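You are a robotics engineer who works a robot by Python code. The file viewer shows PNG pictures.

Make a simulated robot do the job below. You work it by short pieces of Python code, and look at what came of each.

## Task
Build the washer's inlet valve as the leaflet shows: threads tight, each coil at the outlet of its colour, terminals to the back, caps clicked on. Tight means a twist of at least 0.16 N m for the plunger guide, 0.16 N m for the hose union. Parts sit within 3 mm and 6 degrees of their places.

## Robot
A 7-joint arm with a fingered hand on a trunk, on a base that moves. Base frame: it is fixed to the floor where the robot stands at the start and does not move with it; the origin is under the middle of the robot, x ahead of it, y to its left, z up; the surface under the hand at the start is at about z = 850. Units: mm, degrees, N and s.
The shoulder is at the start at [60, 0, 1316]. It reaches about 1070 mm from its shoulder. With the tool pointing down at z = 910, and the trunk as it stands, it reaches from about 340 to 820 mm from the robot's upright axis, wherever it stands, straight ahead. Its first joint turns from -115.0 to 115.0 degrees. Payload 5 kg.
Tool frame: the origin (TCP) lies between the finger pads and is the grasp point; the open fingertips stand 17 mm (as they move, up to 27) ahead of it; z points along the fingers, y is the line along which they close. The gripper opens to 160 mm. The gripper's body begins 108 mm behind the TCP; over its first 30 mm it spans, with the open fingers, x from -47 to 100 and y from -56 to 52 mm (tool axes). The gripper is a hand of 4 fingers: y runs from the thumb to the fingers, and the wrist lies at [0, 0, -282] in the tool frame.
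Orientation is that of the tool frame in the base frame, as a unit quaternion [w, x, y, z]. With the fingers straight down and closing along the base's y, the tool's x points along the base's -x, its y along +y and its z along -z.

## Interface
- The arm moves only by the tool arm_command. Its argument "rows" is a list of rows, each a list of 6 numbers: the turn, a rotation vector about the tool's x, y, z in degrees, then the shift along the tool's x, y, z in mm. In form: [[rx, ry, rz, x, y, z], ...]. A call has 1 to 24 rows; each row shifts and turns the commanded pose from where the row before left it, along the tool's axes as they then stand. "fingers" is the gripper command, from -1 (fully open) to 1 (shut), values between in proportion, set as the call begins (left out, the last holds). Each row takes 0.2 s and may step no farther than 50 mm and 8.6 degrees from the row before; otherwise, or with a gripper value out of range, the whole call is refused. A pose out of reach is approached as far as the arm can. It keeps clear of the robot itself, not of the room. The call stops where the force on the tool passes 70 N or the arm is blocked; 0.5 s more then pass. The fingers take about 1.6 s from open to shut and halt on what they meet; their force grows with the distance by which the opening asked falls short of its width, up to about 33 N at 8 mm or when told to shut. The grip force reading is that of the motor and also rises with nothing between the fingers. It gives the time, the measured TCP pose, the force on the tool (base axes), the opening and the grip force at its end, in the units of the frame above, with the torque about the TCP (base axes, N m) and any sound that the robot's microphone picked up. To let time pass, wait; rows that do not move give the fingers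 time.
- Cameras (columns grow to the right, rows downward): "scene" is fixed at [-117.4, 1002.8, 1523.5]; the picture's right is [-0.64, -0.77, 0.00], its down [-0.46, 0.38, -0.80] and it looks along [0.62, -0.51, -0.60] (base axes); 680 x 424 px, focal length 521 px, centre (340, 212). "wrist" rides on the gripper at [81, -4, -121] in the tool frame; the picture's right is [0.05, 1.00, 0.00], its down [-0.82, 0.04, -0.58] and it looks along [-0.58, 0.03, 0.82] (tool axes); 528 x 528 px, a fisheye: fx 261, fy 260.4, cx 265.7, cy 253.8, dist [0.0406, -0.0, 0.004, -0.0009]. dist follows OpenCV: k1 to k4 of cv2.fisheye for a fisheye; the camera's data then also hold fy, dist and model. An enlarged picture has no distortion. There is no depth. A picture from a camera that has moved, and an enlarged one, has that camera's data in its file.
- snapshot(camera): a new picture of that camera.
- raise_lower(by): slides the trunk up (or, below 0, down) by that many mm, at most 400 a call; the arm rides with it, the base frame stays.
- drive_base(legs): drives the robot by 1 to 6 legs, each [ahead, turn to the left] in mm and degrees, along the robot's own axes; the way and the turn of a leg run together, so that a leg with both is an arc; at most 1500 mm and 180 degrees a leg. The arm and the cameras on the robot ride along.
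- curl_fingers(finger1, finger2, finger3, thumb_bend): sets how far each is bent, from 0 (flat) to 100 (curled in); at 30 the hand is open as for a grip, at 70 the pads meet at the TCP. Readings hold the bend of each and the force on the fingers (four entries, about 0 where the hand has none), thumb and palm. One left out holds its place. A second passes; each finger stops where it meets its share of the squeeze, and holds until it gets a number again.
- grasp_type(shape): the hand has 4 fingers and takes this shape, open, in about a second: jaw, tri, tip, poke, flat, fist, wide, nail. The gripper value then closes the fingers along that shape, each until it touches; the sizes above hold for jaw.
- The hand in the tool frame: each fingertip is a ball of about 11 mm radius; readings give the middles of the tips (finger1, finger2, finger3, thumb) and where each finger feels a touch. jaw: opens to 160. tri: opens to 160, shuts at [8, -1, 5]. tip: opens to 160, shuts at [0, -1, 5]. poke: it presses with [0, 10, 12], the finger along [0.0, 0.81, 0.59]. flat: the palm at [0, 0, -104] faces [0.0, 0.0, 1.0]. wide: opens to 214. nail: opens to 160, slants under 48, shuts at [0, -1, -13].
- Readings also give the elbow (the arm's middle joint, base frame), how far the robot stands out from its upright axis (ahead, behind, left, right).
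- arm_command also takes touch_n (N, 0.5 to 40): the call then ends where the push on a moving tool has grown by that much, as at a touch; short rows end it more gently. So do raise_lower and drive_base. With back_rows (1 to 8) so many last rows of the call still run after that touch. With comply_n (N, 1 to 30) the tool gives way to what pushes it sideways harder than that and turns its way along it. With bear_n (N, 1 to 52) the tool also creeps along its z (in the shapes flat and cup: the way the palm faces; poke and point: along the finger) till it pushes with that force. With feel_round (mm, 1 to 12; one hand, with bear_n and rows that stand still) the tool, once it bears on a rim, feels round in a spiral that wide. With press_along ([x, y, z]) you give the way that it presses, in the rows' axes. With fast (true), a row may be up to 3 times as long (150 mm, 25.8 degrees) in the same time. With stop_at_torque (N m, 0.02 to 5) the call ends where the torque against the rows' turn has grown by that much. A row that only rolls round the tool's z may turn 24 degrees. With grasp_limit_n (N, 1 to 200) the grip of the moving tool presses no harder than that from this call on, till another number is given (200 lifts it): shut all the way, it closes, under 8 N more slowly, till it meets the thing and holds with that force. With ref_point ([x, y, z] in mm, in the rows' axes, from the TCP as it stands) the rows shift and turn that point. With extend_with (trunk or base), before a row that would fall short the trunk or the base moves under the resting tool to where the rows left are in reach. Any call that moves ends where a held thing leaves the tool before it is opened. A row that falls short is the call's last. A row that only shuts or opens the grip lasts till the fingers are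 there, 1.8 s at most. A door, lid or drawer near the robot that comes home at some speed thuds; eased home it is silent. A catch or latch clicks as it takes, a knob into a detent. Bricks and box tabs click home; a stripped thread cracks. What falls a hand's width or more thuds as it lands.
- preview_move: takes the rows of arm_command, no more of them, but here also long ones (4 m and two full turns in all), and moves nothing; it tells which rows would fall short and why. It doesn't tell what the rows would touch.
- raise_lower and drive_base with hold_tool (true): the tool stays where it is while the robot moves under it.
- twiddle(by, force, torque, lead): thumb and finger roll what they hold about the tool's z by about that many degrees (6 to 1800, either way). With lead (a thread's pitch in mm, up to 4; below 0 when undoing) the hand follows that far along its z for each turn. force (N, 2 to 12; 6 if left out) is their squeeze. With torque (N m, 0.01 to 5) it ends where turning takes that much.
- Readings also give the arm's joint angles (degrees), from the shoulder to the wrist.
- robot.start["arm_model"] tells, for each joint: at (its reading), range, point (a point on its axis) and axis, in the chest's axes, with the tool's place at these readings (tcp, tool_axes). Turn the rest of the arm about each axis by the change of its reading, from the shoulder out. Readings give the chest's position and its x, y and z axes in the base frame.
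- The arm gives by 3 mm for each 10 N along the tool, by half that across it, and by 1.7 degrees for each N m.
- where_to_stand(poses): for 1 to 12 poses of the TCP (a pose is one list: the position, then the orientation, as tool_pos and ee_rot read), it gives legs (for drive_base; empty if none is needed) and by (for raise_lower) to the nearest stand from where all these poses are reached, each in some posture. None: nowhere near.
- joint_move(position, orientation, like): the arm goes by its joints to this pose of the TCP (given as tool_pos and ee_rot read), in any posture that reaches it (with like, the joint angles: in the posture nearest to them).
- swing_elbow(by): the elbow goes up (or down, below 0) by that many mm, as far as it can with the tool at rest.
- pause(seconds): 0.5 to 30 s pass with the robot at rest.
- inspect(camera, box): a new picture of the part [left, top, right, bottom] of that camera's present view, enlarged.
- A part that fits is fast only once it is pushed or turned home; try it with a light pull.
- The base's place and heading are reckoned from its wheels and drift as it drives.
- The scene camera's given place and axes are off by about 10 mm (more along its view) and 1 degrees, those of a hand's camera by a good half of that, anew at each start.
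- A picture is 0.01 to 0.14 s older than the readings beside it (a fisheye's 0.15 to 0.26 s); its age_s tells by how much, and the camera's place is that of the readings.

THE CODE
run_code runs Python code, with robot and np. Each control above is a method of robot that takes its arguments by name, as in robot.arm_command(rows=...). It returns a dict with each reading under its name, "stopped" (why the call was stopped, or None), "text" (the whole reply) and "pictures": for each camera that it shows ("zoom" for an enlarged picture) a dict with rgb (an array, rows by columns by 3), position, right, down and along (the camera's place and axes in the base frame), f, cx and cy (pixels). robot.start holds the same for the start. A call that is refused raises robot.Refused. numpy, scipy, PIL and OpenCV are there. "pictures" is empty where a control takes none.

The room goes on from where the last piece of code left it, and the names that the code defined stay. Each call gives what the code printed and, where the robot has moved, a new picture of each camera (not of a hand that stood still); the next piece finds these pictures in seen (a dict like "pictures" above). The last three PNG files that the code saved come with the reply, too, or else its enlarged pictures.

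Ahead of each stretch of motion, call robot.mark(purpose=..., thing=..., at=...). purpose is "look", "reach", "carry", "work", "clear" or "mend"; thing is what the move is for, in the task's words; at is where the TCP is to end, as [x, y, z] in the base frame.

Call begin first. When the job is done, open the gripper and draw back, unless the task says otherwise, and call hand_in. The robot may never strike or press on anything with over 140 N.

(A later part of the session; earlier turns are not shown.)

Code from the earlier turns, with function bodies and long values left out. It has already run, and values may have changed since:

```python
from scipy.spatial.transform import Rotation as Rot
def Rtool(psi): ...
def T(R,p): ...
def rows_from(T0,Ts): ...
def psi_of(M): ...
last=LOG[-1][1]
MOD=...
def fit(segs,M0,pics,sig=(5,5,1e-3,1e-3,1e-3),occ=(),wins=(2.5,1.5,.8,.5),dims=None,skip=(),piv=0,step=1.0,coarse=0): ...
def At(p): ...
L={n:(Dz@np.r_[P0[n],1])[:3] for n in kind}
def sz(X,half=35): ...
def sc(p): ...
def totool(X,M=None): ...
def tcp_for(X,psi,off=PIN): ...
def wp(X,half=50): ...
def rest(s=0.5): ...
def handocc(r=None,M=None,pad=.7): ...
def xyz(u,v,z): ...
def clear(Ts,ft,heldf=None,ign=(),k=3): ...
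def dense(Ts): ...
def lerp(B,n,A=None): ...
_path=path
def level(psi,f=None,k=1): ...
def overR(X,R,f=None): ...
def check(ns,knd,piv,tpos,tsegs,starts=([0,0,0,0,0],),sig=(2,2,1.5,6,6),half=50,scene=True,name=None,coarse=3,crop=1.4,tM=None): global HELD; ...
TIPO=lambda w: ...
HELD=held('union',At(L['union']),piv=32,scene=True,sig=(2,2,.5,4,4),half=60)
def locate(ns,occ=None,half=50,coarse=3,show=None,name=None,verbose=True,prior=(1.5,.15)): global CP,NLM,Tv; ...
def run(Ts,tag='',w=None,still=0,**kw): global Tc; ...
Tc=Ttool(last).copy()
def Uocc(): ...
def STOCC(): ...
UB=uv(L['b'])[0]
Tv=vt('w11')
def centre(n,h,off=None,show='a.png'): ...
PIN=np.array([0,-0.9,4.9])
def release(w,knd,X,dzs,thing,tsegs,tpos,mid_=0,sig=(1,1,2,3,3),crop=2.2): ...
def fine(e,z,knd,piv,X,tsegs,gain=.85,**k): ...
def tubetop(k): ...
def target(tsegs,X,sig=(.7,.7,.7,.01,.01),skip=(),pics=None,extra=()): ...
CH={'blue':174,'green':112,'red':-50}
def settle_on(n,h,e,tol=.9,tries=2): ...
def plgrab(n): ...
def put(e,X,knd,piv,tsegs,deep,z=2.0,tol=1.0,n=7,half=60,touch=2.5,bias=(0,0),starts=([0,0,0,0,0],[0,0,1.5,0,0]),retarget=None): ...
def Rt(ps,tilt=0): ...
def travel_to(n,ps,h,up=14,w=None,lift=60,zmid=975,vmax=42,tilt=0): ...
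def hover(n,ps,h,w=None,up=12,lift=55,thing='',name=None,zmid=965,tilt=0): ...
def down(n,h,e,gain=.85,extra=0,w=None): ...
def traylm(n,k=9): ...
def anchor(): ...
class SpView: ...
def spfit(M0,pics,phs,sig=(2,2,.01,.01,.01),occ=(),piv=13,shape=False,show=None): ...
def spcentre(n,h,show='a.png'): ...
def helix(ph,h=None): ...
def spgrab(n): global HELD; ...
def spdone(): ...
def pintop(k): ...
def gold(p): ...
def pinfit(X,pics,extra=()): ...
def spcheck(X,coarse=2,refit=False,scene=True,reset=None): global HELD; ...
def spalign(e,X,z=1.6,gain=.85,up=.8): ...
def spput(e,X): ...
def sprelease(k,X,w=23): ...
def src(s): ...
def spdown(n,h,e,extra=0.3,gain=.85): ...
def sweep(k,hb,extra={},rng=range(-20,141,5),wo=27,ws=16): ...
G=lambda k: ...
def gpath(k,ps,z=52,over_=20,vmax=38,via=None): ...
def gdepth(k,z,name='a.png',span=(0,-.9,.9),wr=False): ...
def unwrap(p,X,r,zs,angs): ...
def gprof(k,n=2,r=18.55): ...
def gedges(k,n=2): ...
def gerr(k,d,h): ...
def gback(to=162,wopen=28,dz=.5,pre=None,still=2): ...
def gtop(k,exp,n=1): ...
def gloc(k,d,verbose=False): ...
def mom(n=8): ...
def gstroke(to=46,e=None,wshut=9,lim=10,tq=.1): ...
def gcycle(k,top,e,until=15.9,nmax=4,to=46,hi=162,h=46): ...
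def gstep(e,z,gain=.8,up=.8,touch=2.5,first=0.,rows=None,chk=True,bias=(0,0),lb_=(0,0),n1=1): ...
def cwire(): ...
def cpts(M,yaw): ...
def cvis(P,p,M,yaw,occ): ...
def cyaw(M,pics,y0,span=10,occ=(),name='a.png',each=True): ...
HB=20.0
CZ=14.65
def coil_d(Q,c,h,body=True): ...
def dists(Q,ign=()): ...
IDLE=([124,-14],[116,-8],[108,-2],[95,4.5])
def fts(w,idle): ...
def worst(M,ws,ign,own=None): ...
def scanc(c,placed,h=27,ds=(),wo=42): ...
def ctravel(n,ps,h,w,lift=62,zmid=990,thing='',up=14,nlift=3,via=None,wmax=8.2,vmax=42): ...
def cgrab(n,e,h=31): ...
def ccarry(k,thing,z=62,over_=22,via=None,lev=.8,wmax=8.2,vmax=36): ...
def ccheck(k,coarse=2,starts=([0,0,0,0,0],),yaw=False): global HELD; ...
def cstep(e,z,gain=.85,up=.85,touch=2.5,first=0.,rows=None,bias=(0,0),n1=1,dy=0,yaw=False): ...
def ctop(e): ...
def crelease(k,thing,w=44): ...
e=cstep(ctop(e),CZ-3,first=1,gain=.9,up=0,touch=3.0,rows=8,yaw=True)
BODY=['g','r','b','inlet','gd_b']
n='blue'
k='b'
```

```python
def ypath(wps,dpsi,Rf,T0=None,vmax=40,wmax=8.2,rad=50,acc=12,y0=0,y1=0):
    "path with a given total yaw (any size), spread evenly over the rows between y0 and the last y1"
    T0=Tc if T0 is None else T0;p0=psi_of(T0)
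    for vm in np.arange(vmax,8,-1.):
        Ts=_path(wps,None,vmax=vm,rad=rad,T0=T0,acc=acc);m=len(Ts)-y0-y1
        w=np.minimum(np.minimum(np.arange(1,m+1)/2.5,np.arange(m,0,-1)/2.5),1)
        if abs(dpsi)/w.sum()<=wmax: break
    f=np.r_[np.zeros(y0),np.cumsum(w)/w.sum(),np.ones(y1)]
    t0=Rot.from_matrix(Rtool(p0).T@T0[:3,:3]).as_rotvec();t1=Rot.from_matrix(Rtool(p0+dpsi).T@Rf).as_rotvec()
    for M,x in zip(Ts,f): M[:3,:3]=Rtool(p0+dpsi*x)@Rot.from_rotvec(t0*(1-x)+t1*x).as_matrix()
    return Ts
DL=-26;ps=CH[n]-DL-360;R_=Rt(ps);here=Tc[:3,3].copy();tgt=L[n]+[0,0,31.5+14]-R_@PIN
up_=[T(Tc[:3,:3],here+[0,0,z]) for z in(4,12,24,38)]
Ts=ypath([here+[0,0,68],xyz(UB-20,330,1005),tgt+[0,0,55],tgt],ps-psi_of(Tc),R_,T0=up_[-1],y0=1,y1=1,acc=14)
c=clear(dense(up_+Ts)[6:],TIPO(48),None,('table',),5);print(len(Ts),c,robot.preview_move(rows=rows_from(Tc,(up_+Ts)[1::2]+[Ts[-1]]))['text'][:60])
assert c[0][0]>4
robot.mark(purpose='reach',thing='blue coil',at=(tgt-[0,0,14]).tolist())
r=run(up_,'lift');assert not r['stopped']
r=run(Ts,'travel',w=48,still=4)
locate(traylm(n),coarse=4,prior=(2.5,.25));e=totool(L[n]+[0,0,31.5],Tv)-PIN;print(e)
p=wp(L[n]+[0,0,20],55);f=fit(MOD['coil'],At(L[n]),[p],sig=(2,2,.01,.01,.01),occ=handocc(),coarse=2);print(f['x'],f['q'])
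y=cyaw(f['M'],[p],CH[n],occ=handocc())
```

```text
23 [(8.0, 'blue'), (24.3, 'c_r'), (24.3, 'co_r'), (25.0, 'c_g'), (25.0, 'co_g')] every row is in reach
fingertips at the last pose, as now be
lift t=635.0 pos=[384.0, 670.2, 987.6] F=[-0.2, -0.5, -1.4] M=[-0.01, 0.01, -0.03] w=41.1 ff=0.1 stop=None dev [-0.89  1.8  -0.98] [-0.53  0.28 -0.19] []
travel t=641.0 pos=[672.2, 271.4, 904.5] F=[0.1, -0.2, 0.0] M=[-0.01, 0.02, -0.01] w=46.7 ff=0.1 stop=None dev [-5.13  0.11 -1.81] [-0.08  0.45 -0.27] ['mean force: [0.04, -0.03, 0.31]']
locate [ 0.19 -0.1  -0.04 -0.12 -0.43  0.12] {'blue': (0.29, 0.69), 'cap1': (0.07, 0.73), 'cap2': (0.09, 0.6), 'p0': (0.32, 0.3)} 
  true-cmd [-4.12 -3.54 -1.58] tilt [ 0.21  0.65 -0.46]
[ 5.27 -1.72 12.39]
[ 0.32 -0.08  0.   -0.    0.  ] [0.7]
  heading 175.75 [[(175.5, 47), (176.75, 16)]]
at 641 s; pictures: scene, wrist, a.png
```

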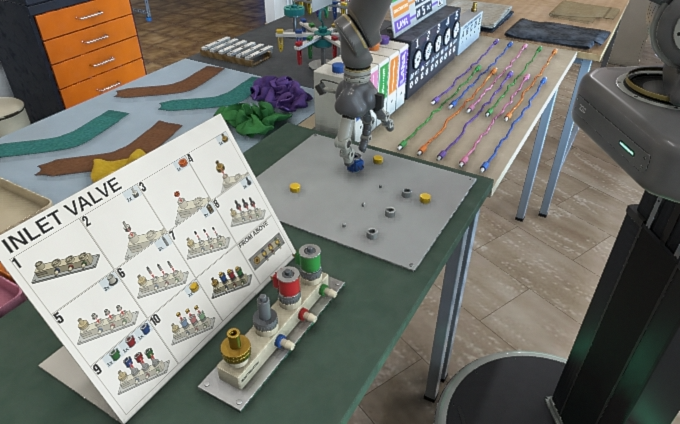

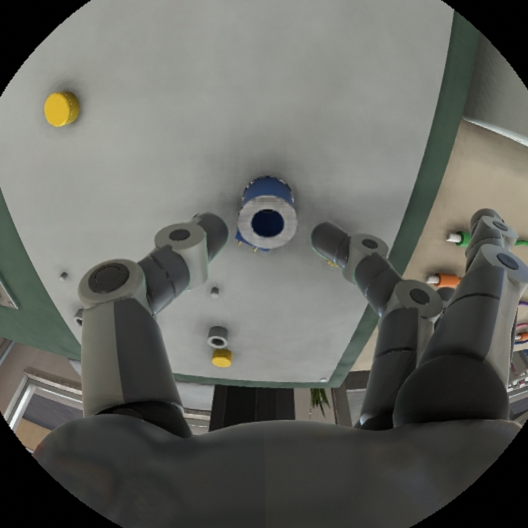

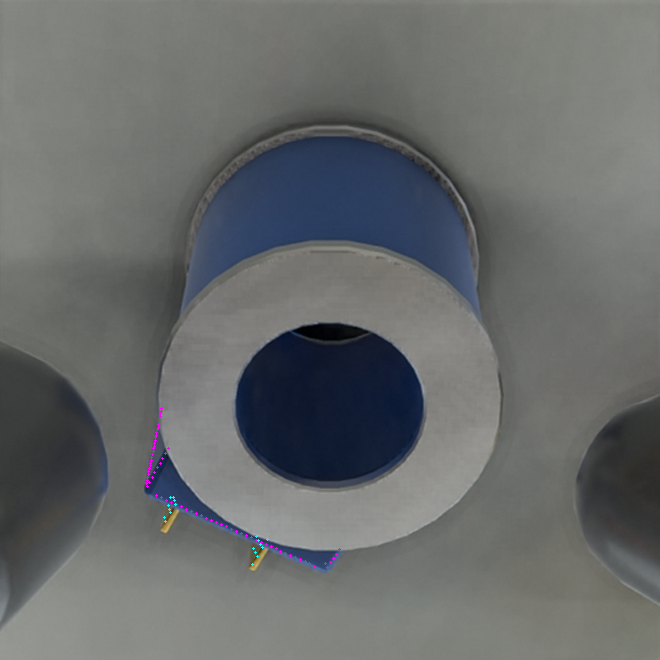

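```python
e=totool(f['p']+[0,0,31.5],Tv)-PIN
d=Tv[:3,:3]@e;A=Tc.copy();A[:2,3]+=1.0*d[:2];A[2,3]-=3;B=A.copy();B[2,3]=Tc[2,3]+d[2]
r=run(lerp(A,2)+lerp(B,2,A),'down',still=4);e=centre(n,31.5)
```

```text
down t=642.7 pos=[675.7, 273.4, 892.8] F=[-0.5, 0.6, -0.2] M=[0.02, -0.01, 0.03] w=46.7 ff=0.0 stop=None dev [-6.13 -1.33 -1.09] [-0.08  0.45 -0.27] ['mean force: [0.04, 0.17, -0.21]']
  landmarks 5 map error [ 0.36 -0.15] [0.69] grasp point minus pinch [ 0.71 -1.16 -0.08] pinch [ 0.35 -1.7   4.85]
at 643 s; pictures: scene, wrist, a.png
```

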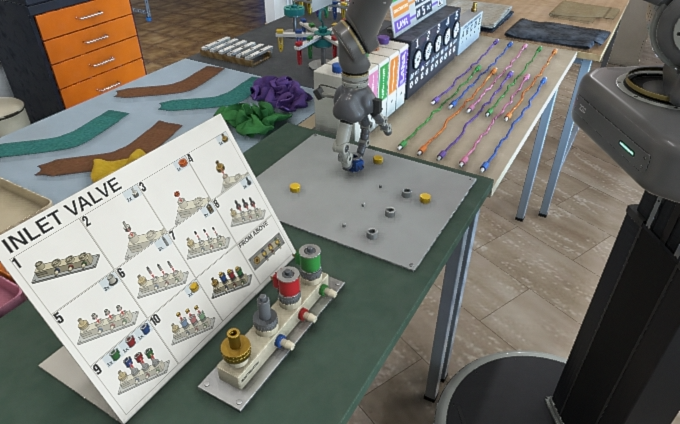

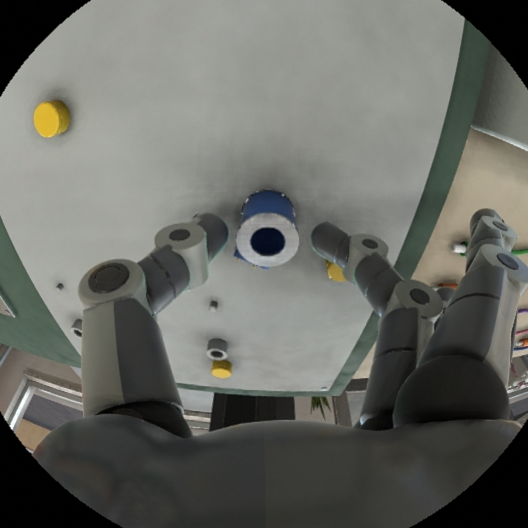

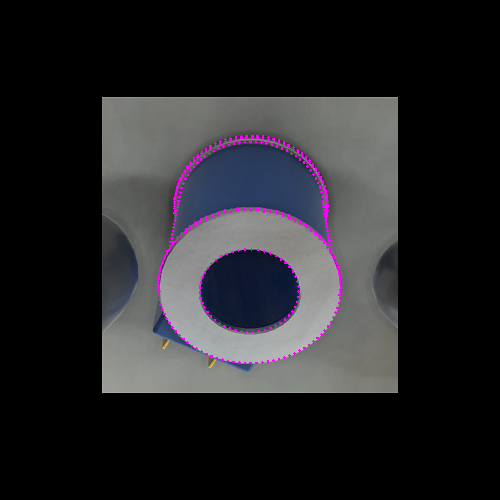

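```python
DL=cgrab(n,e*[1,1.3,0],h=31.5);HELD['dl']=(DL+180)%360-180;print(HELD['dl'])
```

```text
centre t=643.2 pos=[678.0, 274.5, 892.2] F=[0.4, -0.2, -0.1] M=[-0.02, -0.02, 0.05] w=46.7 ff=0.0 stop=None psi -159.0 j7 46.5 [0.0, 0.0, 0.0] []
close t=645.2 pos=[678.2, 274.2, 892.5] F=[0.2, 0.0, -0.1] M=[0.01, 0.04, 0.0] w=30.1 ff=9.1 stop=None dev [-3.9  -1.77 -1.39] [-0.08  0.45 -0.27] ['mean force: [0.12, -0.06, -0.01]']
   [[30.3, 101.9, 2.3], [-0.2, 25.1, 6.0], [-29.7, 108.7, -0.8], [0.7, -27.4, 4.5]] [0.0, 7.3, 0.1, 0.0, 7.0, 0.0] [None, [0.7, 17.6, 3.6], None, [-1.7, -17.0, 2.6]]
coil [0.57, 0.31] bottom in tool [ 0.88 -1.53 35.33] axis in tool [-3.4   1.01] lean [-2.28 -2.14]
  heading 177.75 [[(179.25, 13), (178.25, 4)], [(177.0, 44), (178.0, 27)]]
  delta 336.9264535344108
-23.073546465589175
at 645 s; pictures: scene, wrist, b.png, a.png
```

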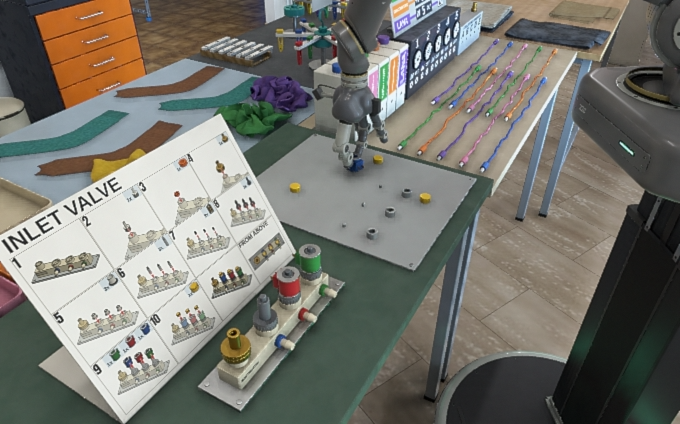

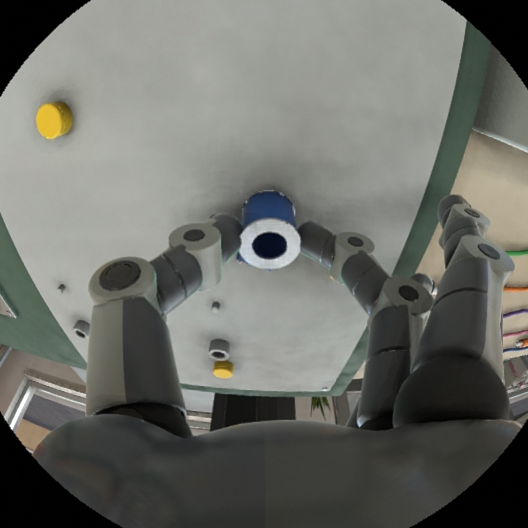

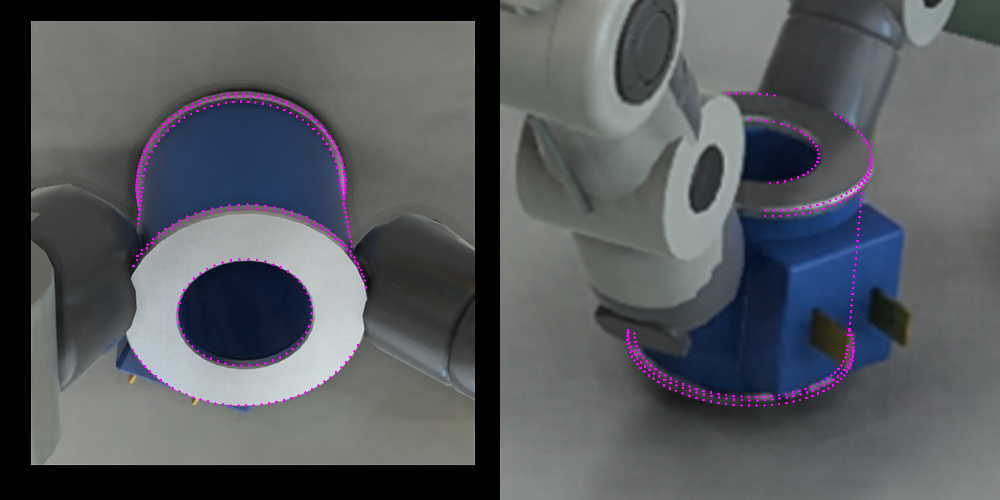

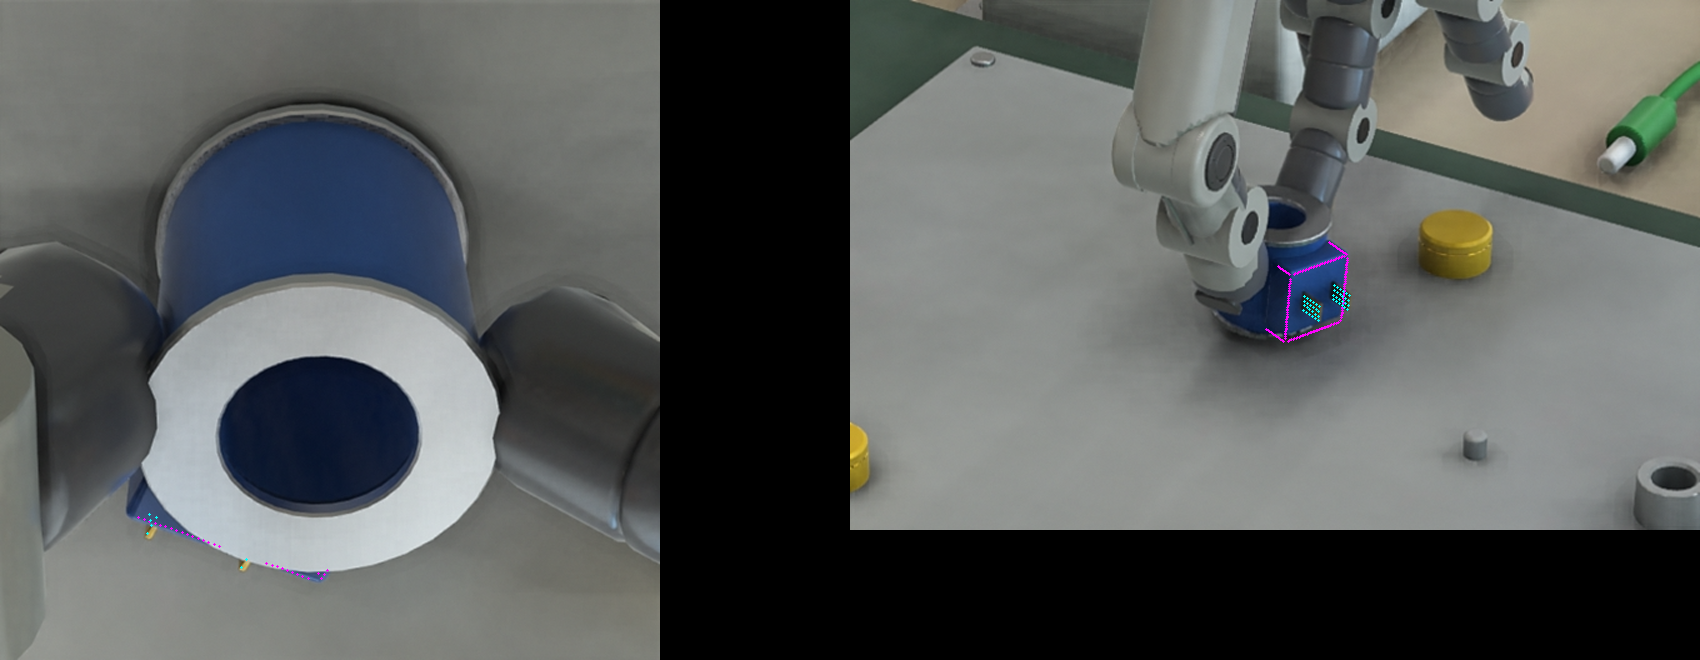

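```python
ps=HB+1-HELD['dl'];here=Tc[:3,3].copy();Rf=level(ps,k=1.1);tgt=overR(L[k]+[0,0,62],Rf)
for w_,i in ((31,IDLE[3]),(42,IDLE[1]),(42,IDLE[0])): print(clear([T(Rf,overR(L[k]+[0,0,CZ],Rf))],fts(w_,i),None,('gd_b','b','co_r','co_g'),3))
Ts=ypath([here+[0,0,80],xyz(UB-20,300,1025),tgt+[0,0,32],tgt],ps-psi_of(Tc),Rf,y0=2,y1=2,acc=11,vmax=36)
f=dict(HELD,segs=list(HELD['segs'])+[(33,0,13,21)])
c=clear(dense(Ts)[1:],last['fingertips'],f,('table',),6);print(len(Ts),c,robot.preview_move(rows=rows_from(Tc,Ts[1::2]+[Ts[-1]]))['text'][:40]);assert c[0][0]>5
robot.mark(purpose='carry',thing='blue coil',at=overR(L[k]+[0,0,CZ],Rf).tolist())
r=run(Ts,'carry',still=4)
e=ccheck(k,4)
```

```text
[(3.2, 'c_r'), (9.0, 'gd_r'), (11.6, 'union')]
[(1.2, 'c_r'), (5.7, 'gd_r'), (12.1, 'union')]
[(1.2, 'c_r'), (5.7, 'gd_r'), (12.1, 'union')]
32 [(12.8, 'gd_b'), (28.6, 'c_r'), (28.6, 'co_r'), (30.7, 'cap3'), (31.9, 'gd_r'), (32.7, 'gd_g')] every row is in reach
fingertips at the 
carry t=652.9 pos=[365.7, 734.0, 997.6] F=[0.2, 0.7, -0.5] M=[0.0, 0.02, 0.02] w=29.9 ff=8.9 stop=None dev [ 3.12  4.83 -0.8 ] [-0.28  0.33 -0.23] ['mean force: [0.12, 0.11, -0.49]']
locate [-0.04 -0.04 -0.01  0.47 -0.3   0.81] {'g': (0.03, 0.56), 'r': (0.05, 0.78), 'b': (0.07, 0.81), 'inlet': (0.16, 0.65), 'gd_b': (0.06, 0.63)} 
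  true-cmd [ 4.49  3.6  -0.6 ] tilt [ 3.02 -1.87 -0.25]
coil [0.64, 0.25] bottom in tool [ 1.05 -1.91 35.57] axis in tool [-4.29  1.63] lean [0.09 1.14]
  bottom minus target [ 4.61  2.98 61.14] tips [-0.3, 23.5, 5.6] [0.7, -27.4, 4.5]
  heading by the hand 20.691855506032496
at 653 s; pictures: scene, wrist, a.png
```

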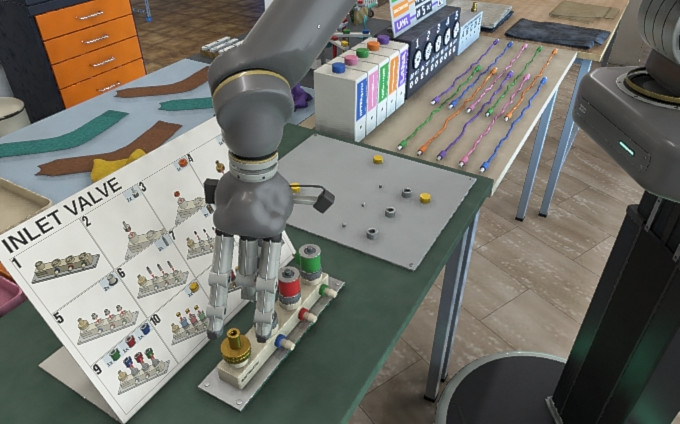

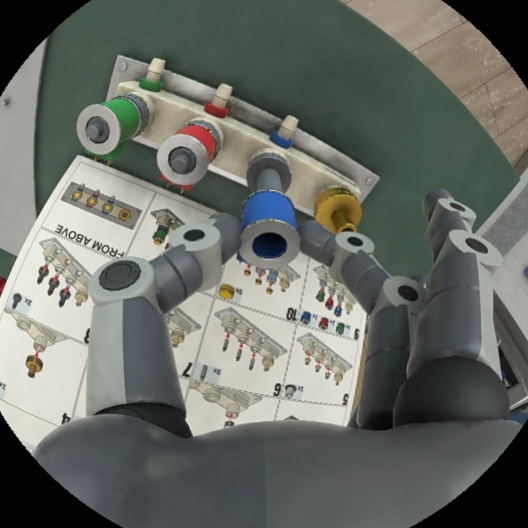

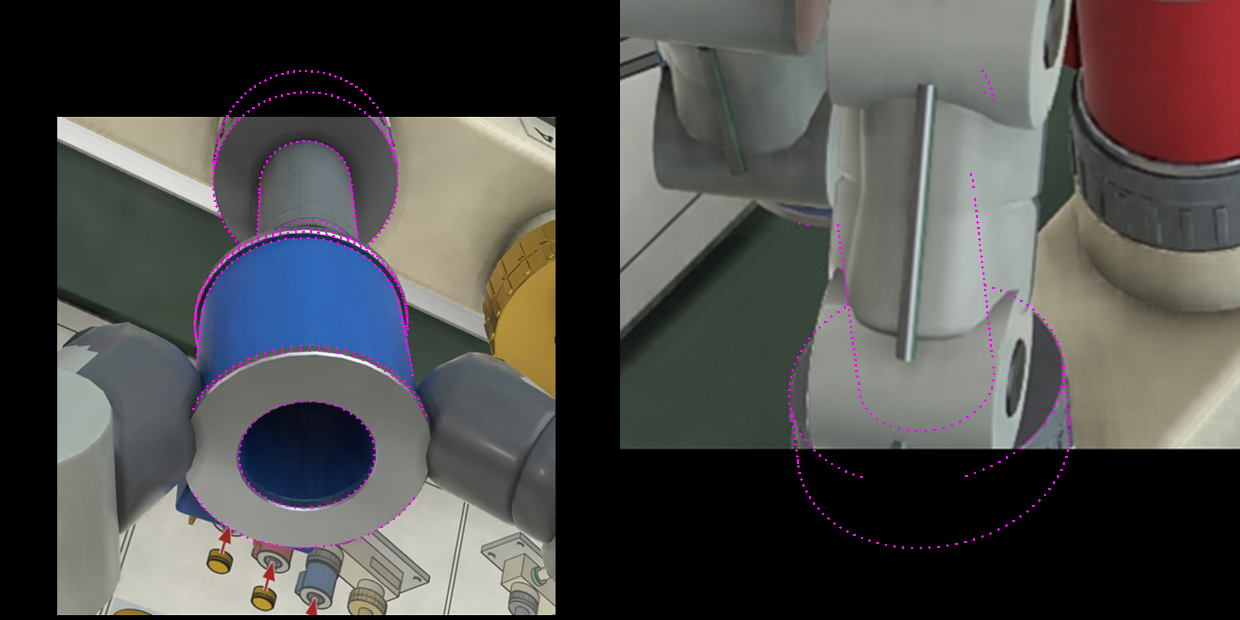

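```python
def ccheck(k,coarse=2,starts=([0,0,0,0,0],),yaw=False):
    global HELD
    dl=HELD['dl'];e=check(BODY,'coil',31,L[k],[(s[0],s[1],s[2]-5.4,s[3]-5.4) for s in MOD['g'][1:]],half=60,coarse=coarse,crop=1.3,starts=starts,scene=False,sig=(2,2,.4,6,6));HELD['dl']=dl
    print('  heading by the hand',psi_of(Tv)+dl)
    if yaw: cyaw(HELD['M'],HELD['pics'][:1],round(psi_of(Tv)+dl,1),span=7,occ=handocc(pad=0),name='b.png')
    return e
for ty in(-8,-4,0,4,8):
    R_=Rtool(44.5)@Rot.from_euler('y',ty,degrees=True).as_matrix()@Rot.from_euler('x',0,degrees=True).as_matrix();M=T(R_,L[k]+[0,0,CZ+30.6]-R_@[-1,-1.3,4.9])
    print(ty,[clear([M],fts(w_,i),None,('gd_b','b','co_r','co_g'),2) for w_,i in ((31,IDLE[3]),(42,IDLE[1]))])
print('now',Rot.from_matrix(Rtool(psi_of(Tv)).T@Tv[:3,:3]).as_rotvec(degrees=True))
e=cstep(e,53,first=1,n1=2,gain=.9,up=.5)
```

```text
-8 [[(3.3, 'c_r'), (9.0, 'gd_r')], [(1.4, 'c_r'), (5.5, 'gd_r')]]
-4 [[(4.3, 'c_r'), (10.1, 'gd_r')], [(2.4, 'c_r'), (6.7, 'gd_r')]]
0 [[(5.3, 'c_r'), (11.1, 'gd_r')], [(3.3, 'c_r'), (7.9, 'gd_r')]]
4 [[(6.2, 'c_r'), (10.4, 'union')], [(4.2, 'c_r'), (9.2, 'gd_r')]]
8 [[(7.1, 'c_r'), (9.6, 'union')], [(5.1, 'c_r'), (8.8, 'union')]]
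now [-0.87 -3.44 -0.03]
lower t=654.0 pos=[361.2, 730.0, 990.2] F=[-0.5, 0.0, -0.8] M=[-0.05, 0.02, -0.02] w=29.9 ff=8.9 stop=None dev [ 2.78  3.88 -0.04] [-0.28  0.49 -0.22] []
rest t=654.7 pos=[361.3, 730.2, 990.0] F=[-1.0, 0.1, -0.2] M=[0.02, -0.01, -0.02] w=29.9 ff=9.0 stop=None
locate [-0.07 -0.04  0.02  1.36  0.01 -1.45] {'g': (0.04, 0.59), 'r': (0.09, 0.76), 'b': (0.15, 0.75), 'inlet': (0.11, 0.69), 'gd_b': (0.09, 0.54)} 
  true-cmd [ 4.46  3.74 -0.07] tilt [ 3.72 -1.77 -0.25]
coil [0.62] bottom in tool [ 1.07 -1.84 35.67] axis in tool [-4.46  1.53] lean [0.39 0.49]
  bottom minus target [ 0.29  0.55 53.41] tips [-0.3, 23.5, 5.6] [0.7, -27.4, 4.5]
  heading by the hand 20.634606867397615
at 655 s; pictures: scene, wrist, a.png
```

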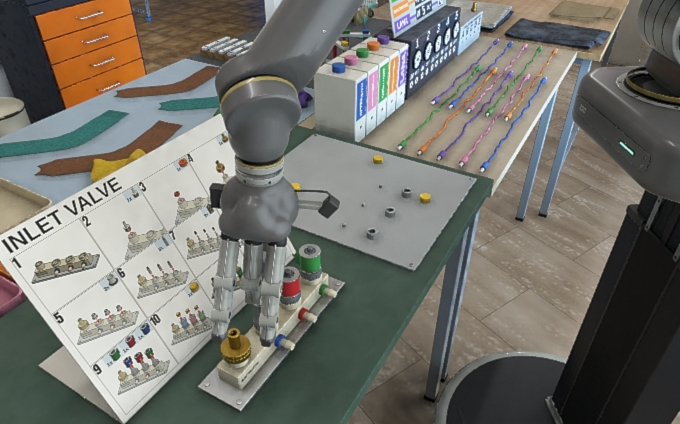

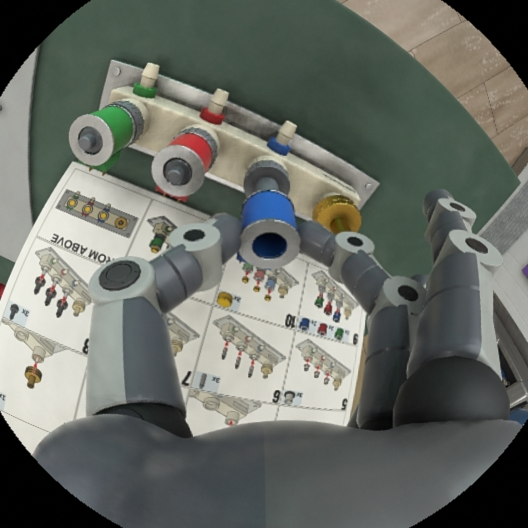

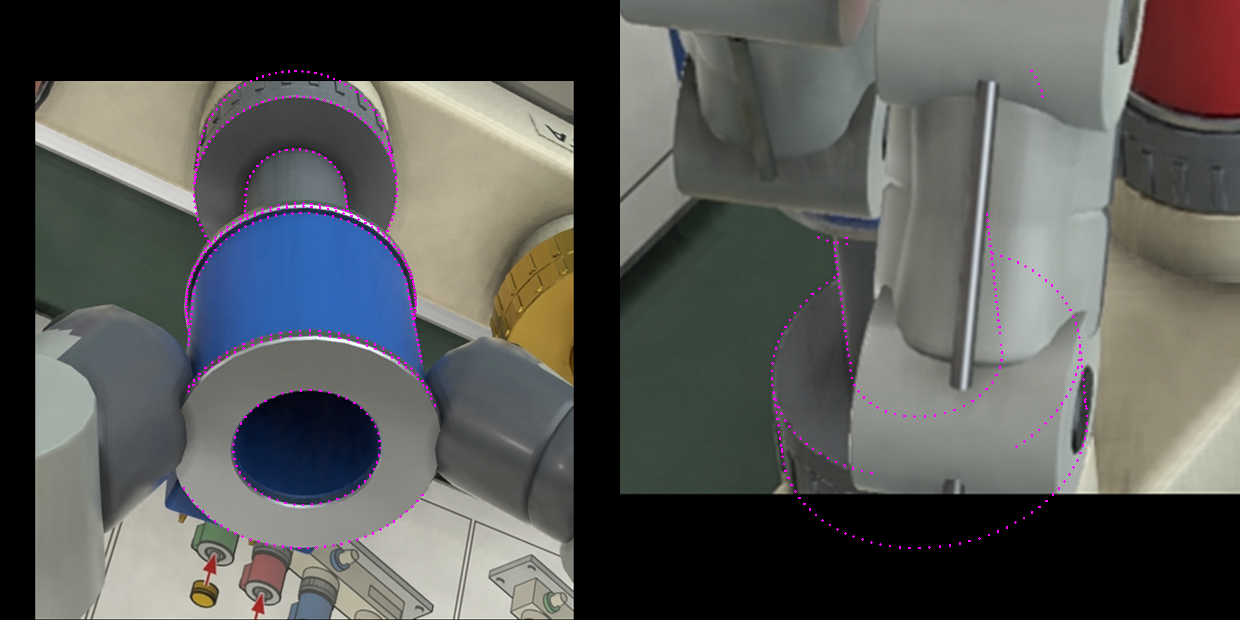

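```python
e=cstep(e,31,first=0,gain=.8,up=0,touch=3.0,rows=7,dy=.5,yaw=True)
print(last['mean force'])
```

```text
lower t=656.8 pos=[362.1, 728.8, 968.2] F=[0.1, 0.2, -0.9] M=[0.0, -0.01, 0.0] w=29.9 ff=8.8 stop=None dev [3.9  3.13 0.37] [-0.14  0.41 -0.25] []
rest t=657.5 pos=[361.9, 728.6, 968.1] F=[-0.5, 0.3, -1.9] M=[0.01, -0.02, 0.0] w=29.9 ff=9.0 stop=None
locate [ 0.02 -0.01 -0.05  0.35  0.03 -0.94] {'g': (0.03, 0.6), 'r': (0.02, 0.84), 'b': (0.07, 0.73), 'inlet': (0.13, 0.68), 'gd_b': (0.13, 0.64)} 
  true-cmd [4.7  3.58 0.24] tilt [ 3.71 -1.76 -0.24]
coil [0.63] bottom in tool [ 1.04 -1.89 35.59] axis in tool [-4.44  1.73] lean [0.21 0.64]
  bottom minus target [ 0.37 -0.08 31.39] tips [-0.3, 23.5, 5.6] [0.7, -27.4, 4.5]
  heading by the hand 21.14529751188109
  heading 21.6 [[(21.1, 9), (21.85, 3)]]
[-0.18, 0.37, -0.67]
at 657 s; pictures: scene, wrist, a.png, b.png
```

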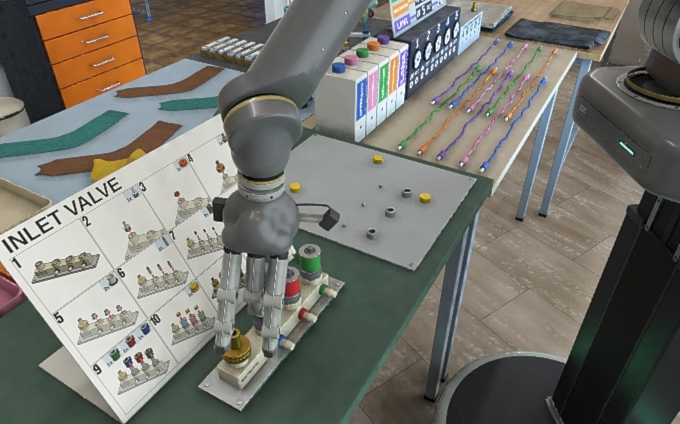

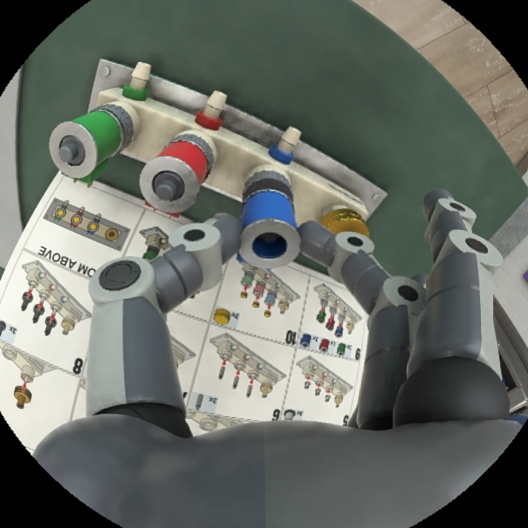

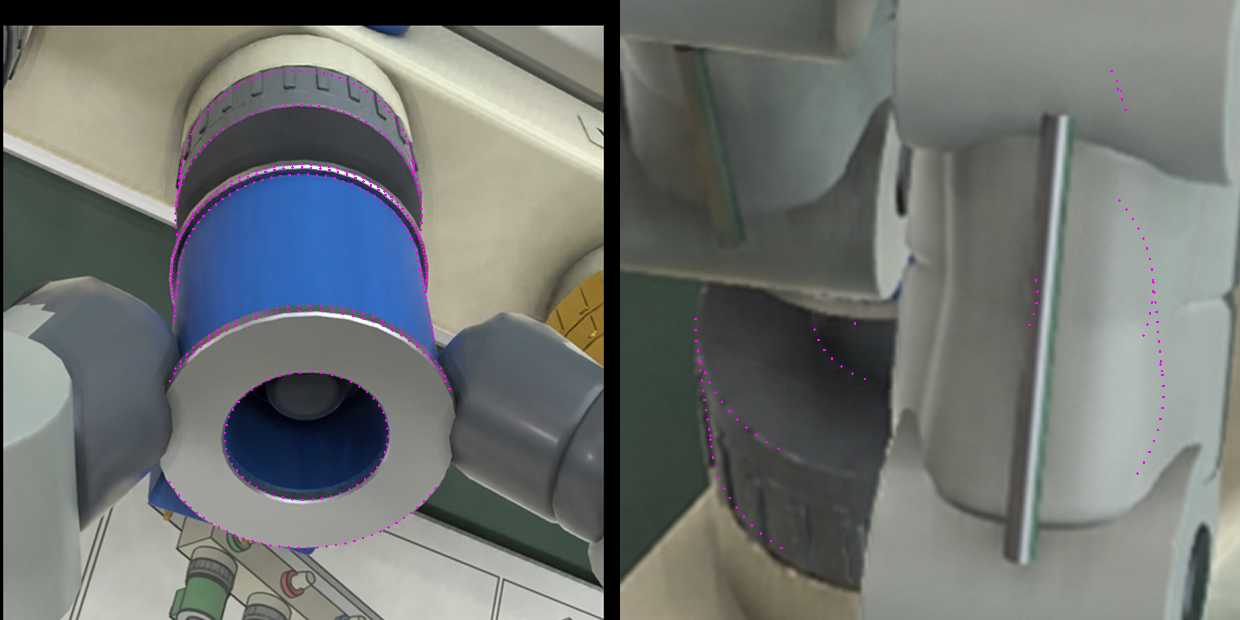

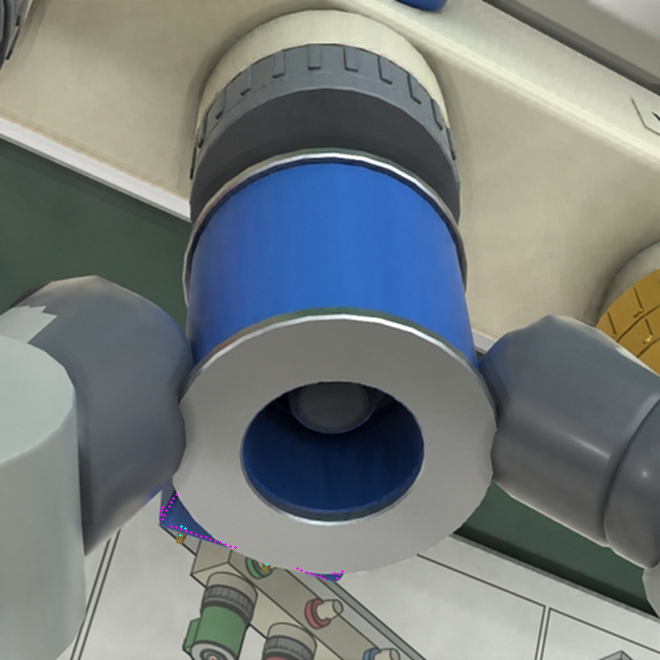

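```python
pv=np.array([-1.0,-1,3.2]);Rr=Rot.from_euler('y',7,degrees=True).as_matrix()
B=Tc@T(Rr,pv-Rr@pv);B[2,3]-=7;B[:2,3]-=.8*ctop(e)[:2]
r=run(lerp(B,5),'lower',touch_n=6);rest(.7)
ih=HELD['inhand'].copy();HELD['inhand']=np.linalg.inv(T(Rr,pv-Rr@pv))@ih
e=ccheck(k,yaw=True);print(last['mean force'],last['touch'])
M=Tv.copy();M[:3,3]+=[*-ctop(e)[:2],-(e[2]-CZ)];print([clear([M],fts(w_,i),None,('gd_'+k,k,'co_r'),3) for w_,i in ((31,IDLE[3]),(42,IDLE[1]),(42,IDLE[0]))])
```

```text
lower t=658.9 pos=[361.4, 730.2, 960.0] F=[1.7, 0.6, -1.0] M=[0.02, -0.01, 0.01] w=29.8 ff=9.0 stop=None dev [ 3.31  4.47 -0.95] [-0.26  0.42 -0.2 ] []
rest t=659.6 pos=[361.7, 730.3, 960.3] F=[0.7, 1.1, -0.6] M=[0.02, 0.0, -0.04] w=29.8 ff=8.7 stop=None
locate [-0.04  0.07 -0.06  0.49  0.59  0.25] {'g': (0.04, 0.62), 'r': (0.04, 0.75), 'b': (0.14, 0.75), 'inlet': (0.02, 1.0), 'gd_b': (0.49, 0.56)} 
  true-cmd [ 4.81  4.19 -0.5 ] tilt [-1.22  3.17 -0.36]
coil [0.64] bottom in tool [-2.62 -2.16 35.6 ] axis in tool [1.58 2.18] lean [0.51 1.67]
  bottom minus target [ 0.12 -0.1  23.67] tips [-0.3, 23.5, 5.6] [0.7, -27.4, 4.5]
  heading by the hand 21.29403584864027
  heading 22.05 [[(21.55, 15), (22.8, 11)]]
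[0.58, 0.36, -0.82] [None, [-0.7, 16.6, 4.4], None, [-1.8, -17.0, 2.1]]
[[(4.7, 'c_r'), (10.6, 'gd_r'), (10.8, 'union')], [(2.7, 'c_r'), (7.4, 'gd_r'), (11.4, 'union')], [(2.7, 'c_r'), (7.4, 'gd_r'), (11.4, 'union')]]
at 660 s; pictures: scene, wrist, a.png, b.png
```

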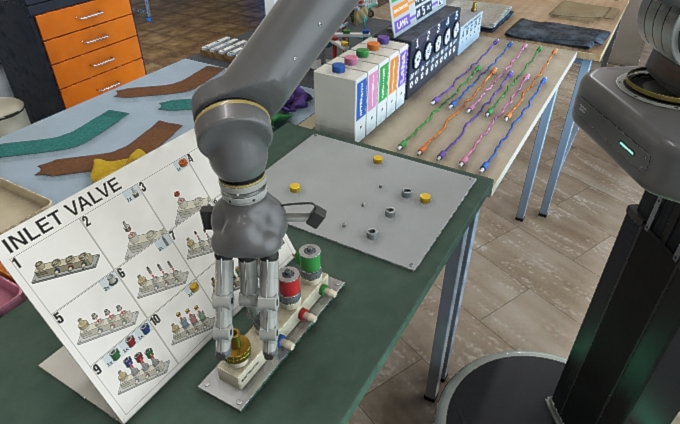

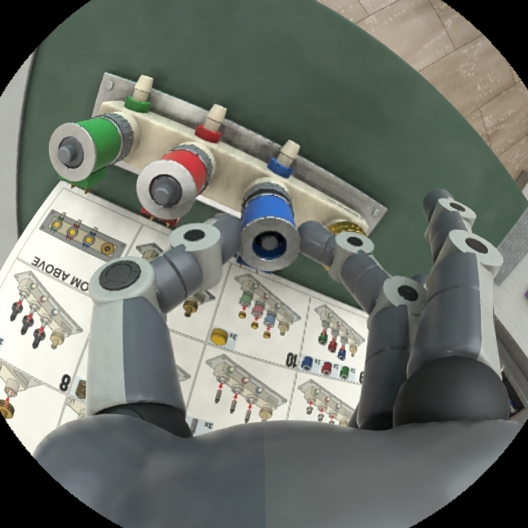

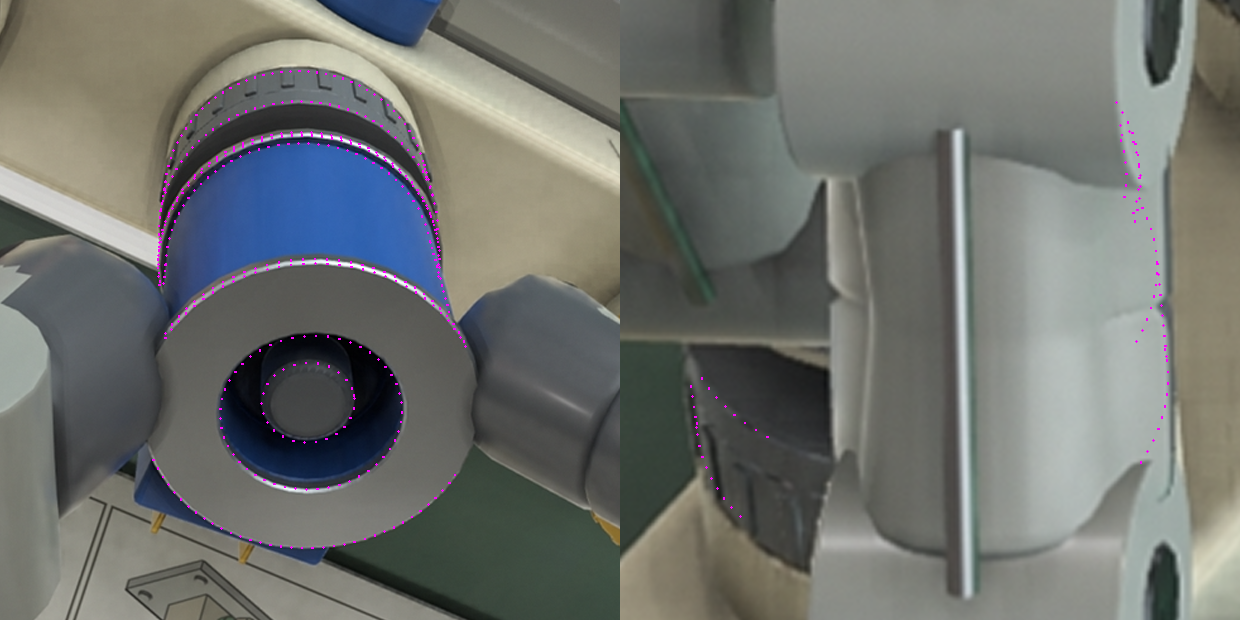

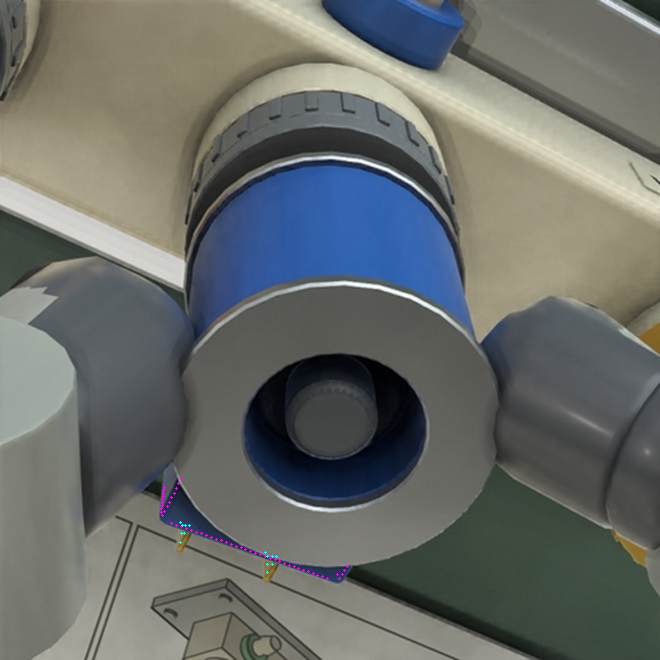

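```python
e=cstep(ctop(e),CZ-3,first=.5,gain=.5,up=0,touch=3.0,rows=5,yaw=True)
print(last['mean force'],last['touch'])
```

```text
lower t=661.9 pos=[362.0, 729.1, 950.7] F=[0.1, -0.2, 1.3] M=[0.05, -0.01, 0.0] w=29.7 ff=9.4 stop=stopped in row 6: the force on the tool changed by as much as was asked; the commanded pose now lies on the row's line, as far along as the tool got dev [ 4.1   3.77 -0.65] [-0.15  0.46 -0.1 ] []
rest t=662.6 pos=[362.0, 729.1, 950.7] F=[-0.1, -0.3, 1.0] M=[0.07, 0.0, -0.01] w=29.7 ff=9.0 stop=None
locate [-0.04  0.06 -0.08  1.5   0.29 -0.49] {'g': (0.05, 0.62), 'r': (0.05, 0.83), 'b': (0.15, 0.74), 'gd_b': (0.47, 0.71)} 
  true-cmd [ 5.49  3.92 -0.92] tilt [-1.2   3.28 -0.37]
coil [0.71] bottom in tool [-3.17 -1.53 35.29] axis in tool [2.79 1.12] lean [0.5  0.05]
  bottom minus target [ 0.49  0.07 13.93] tips [-0.3, 23.5, 5.6] [0.7, -27.4, 4.5]
  heading by the hand 21.28636837422092
  heading 23.05 [[(21.3, 10), (23.05, 11)]]
[-0.14, 0.0, 0.81] [None, [-0.4, 16.5, 5.0], None, [-0.7, -17.3, 1.9]]
at 663 s; pictures: scene, wrist, a.png, b.png
```

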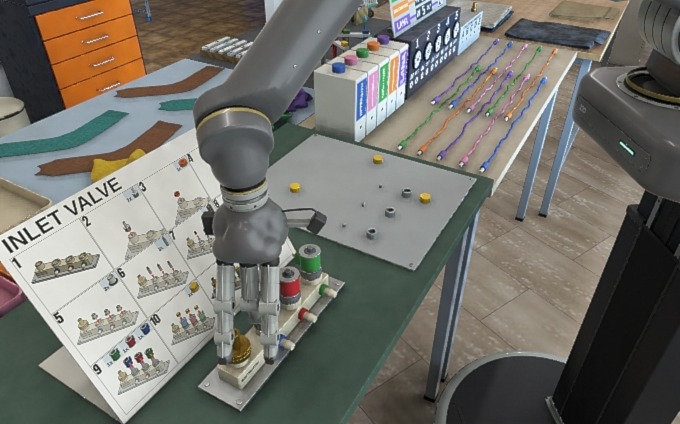

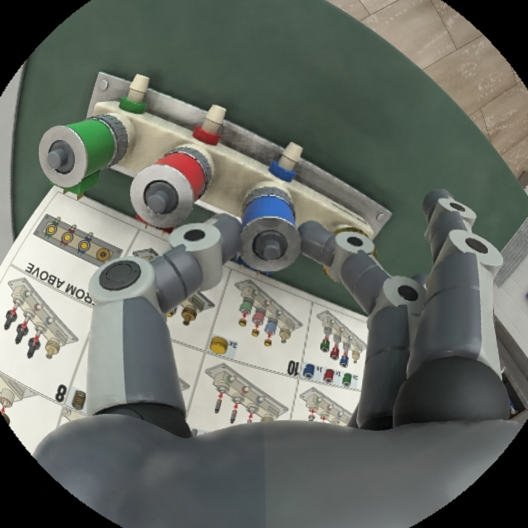

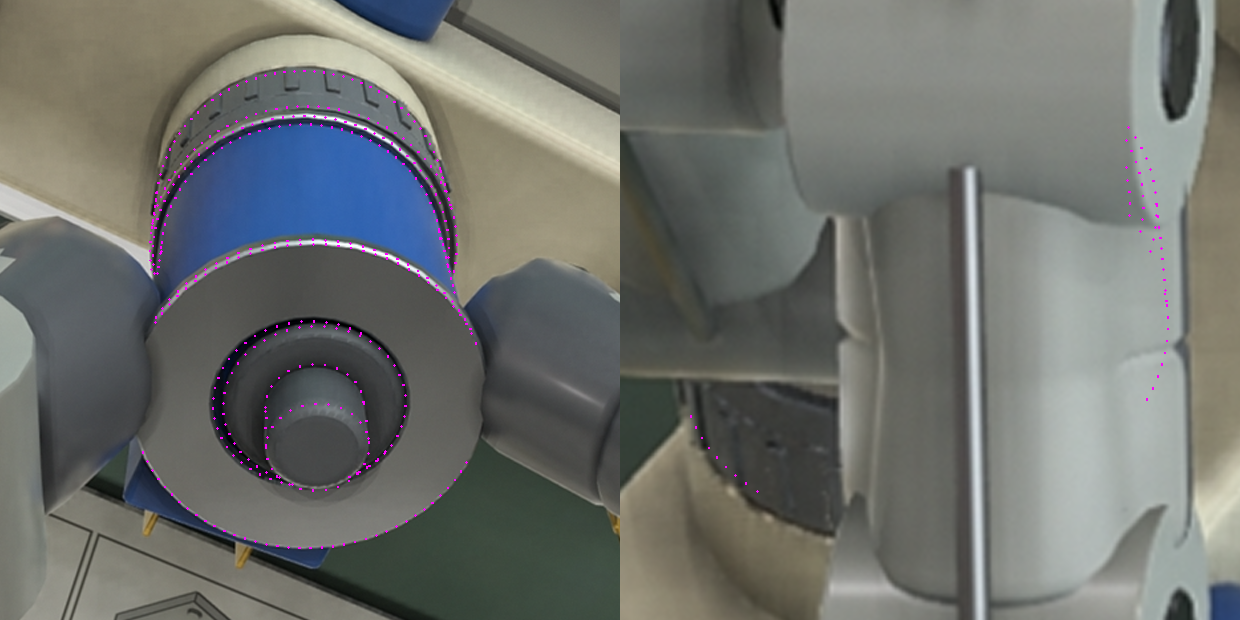

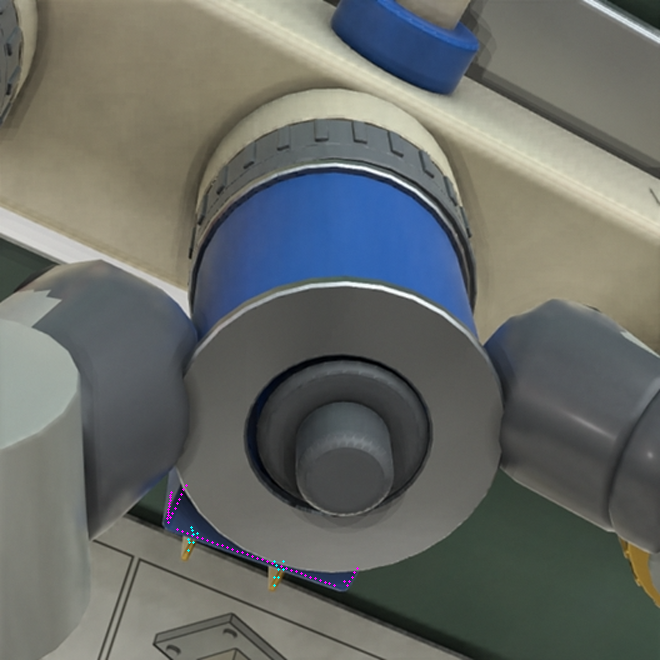

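```python
c_=L[k]+[0,0,45];Rz=Rot.from_euler('z',-1.3,degrees=True).as_matrix()
Tn=T(Rz@Tv[:3,:3],c_+Rz@(Tv[:3,3]-c_));run([Tc@np.linalg.inv(Tv)@Tn],'trim')
BODY=['g','r','b','inlet']
y=crelease(k,'blue coil',w=41.5)
def allcoils(name='a.png',scene=True):
    ims=[]
    for k_ in 'grb':
        X=L[k_]+[0,0,CZ];c=X+[0,0,20];pics=[wp(c,55)]+([sc(sz(c))] if scene else [])
        oc=handocc()+[o for o in STOCC() if o.own not in('co_'+k_,'gd_'+k_)]
        f=fit(MOD['coil'],At(X),pics,sig=(.6,.6,1,.5,.5),occ=oc,wins=(1,.6,.4));print(k_,'seat',f['p']-X,f['q'])
        cyaw(f['M'],pics,HB,span=8,occ=oc,name='c_'+k_+'.png')
allcoils()
```

```text
trim t=663.1 pos=[361.8, 729.2, 950.8] F=[-0.1, 0.4, 0.1] M=[0.02, 0.02, 0.04] w=29.7 ff=8.8 stop=None dev [ 3.91  3.85 -0.55] [-0.04  0.38 -0.29] []
open t=665.0 pos=[361.9, 729.3, 950.7] F=[-1.0, 0.2, -0.5] M=[-0.02, -0.01, 0.0] w=40.5 ff=0.0 stop=None dev [ 4.01  3.95 -0.65] [-0.04  0.38 -0.29] ['mean force: [0.03, -0.2, 0.09]']
  coil seat [ 0.18 -0.1  -0.49] [0.62, 0.31] [ 0.28 -0.17]
  heading 20.0 [[(19.75, 33), (21.75, 12)], [(12.0, 0), (12.0, 0)]]
[(1.8, 'c_b'), (1.8, 'c_r'), (1.8, 'co_b'), (1.8, 'co_r')]
g seat [-0.11  0.24  0.84] [0.56, 0.53]
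  heading 19.25 [[(18.25, 40), (20.5, 28)], [(16.25, 26), (20.0, 27)]]
r seat [-0.28 -0.35  0.34] [0.6, 0.51]
  heading 18.0 [[(17.25, 11), (18.25, 10)], [(12.0, 0), (12.0, 0)]]
b seat [ 0.22 -0.1  -0.52] [0.7, 0.28]
  heading 20.25 [[(19.75, 32), (21.75, 13)], [(12.0, 0), (12.0, 0)]]
at 665 s; pictures: scene, wrist, c_g.png, c_r.png, c_b.png
```

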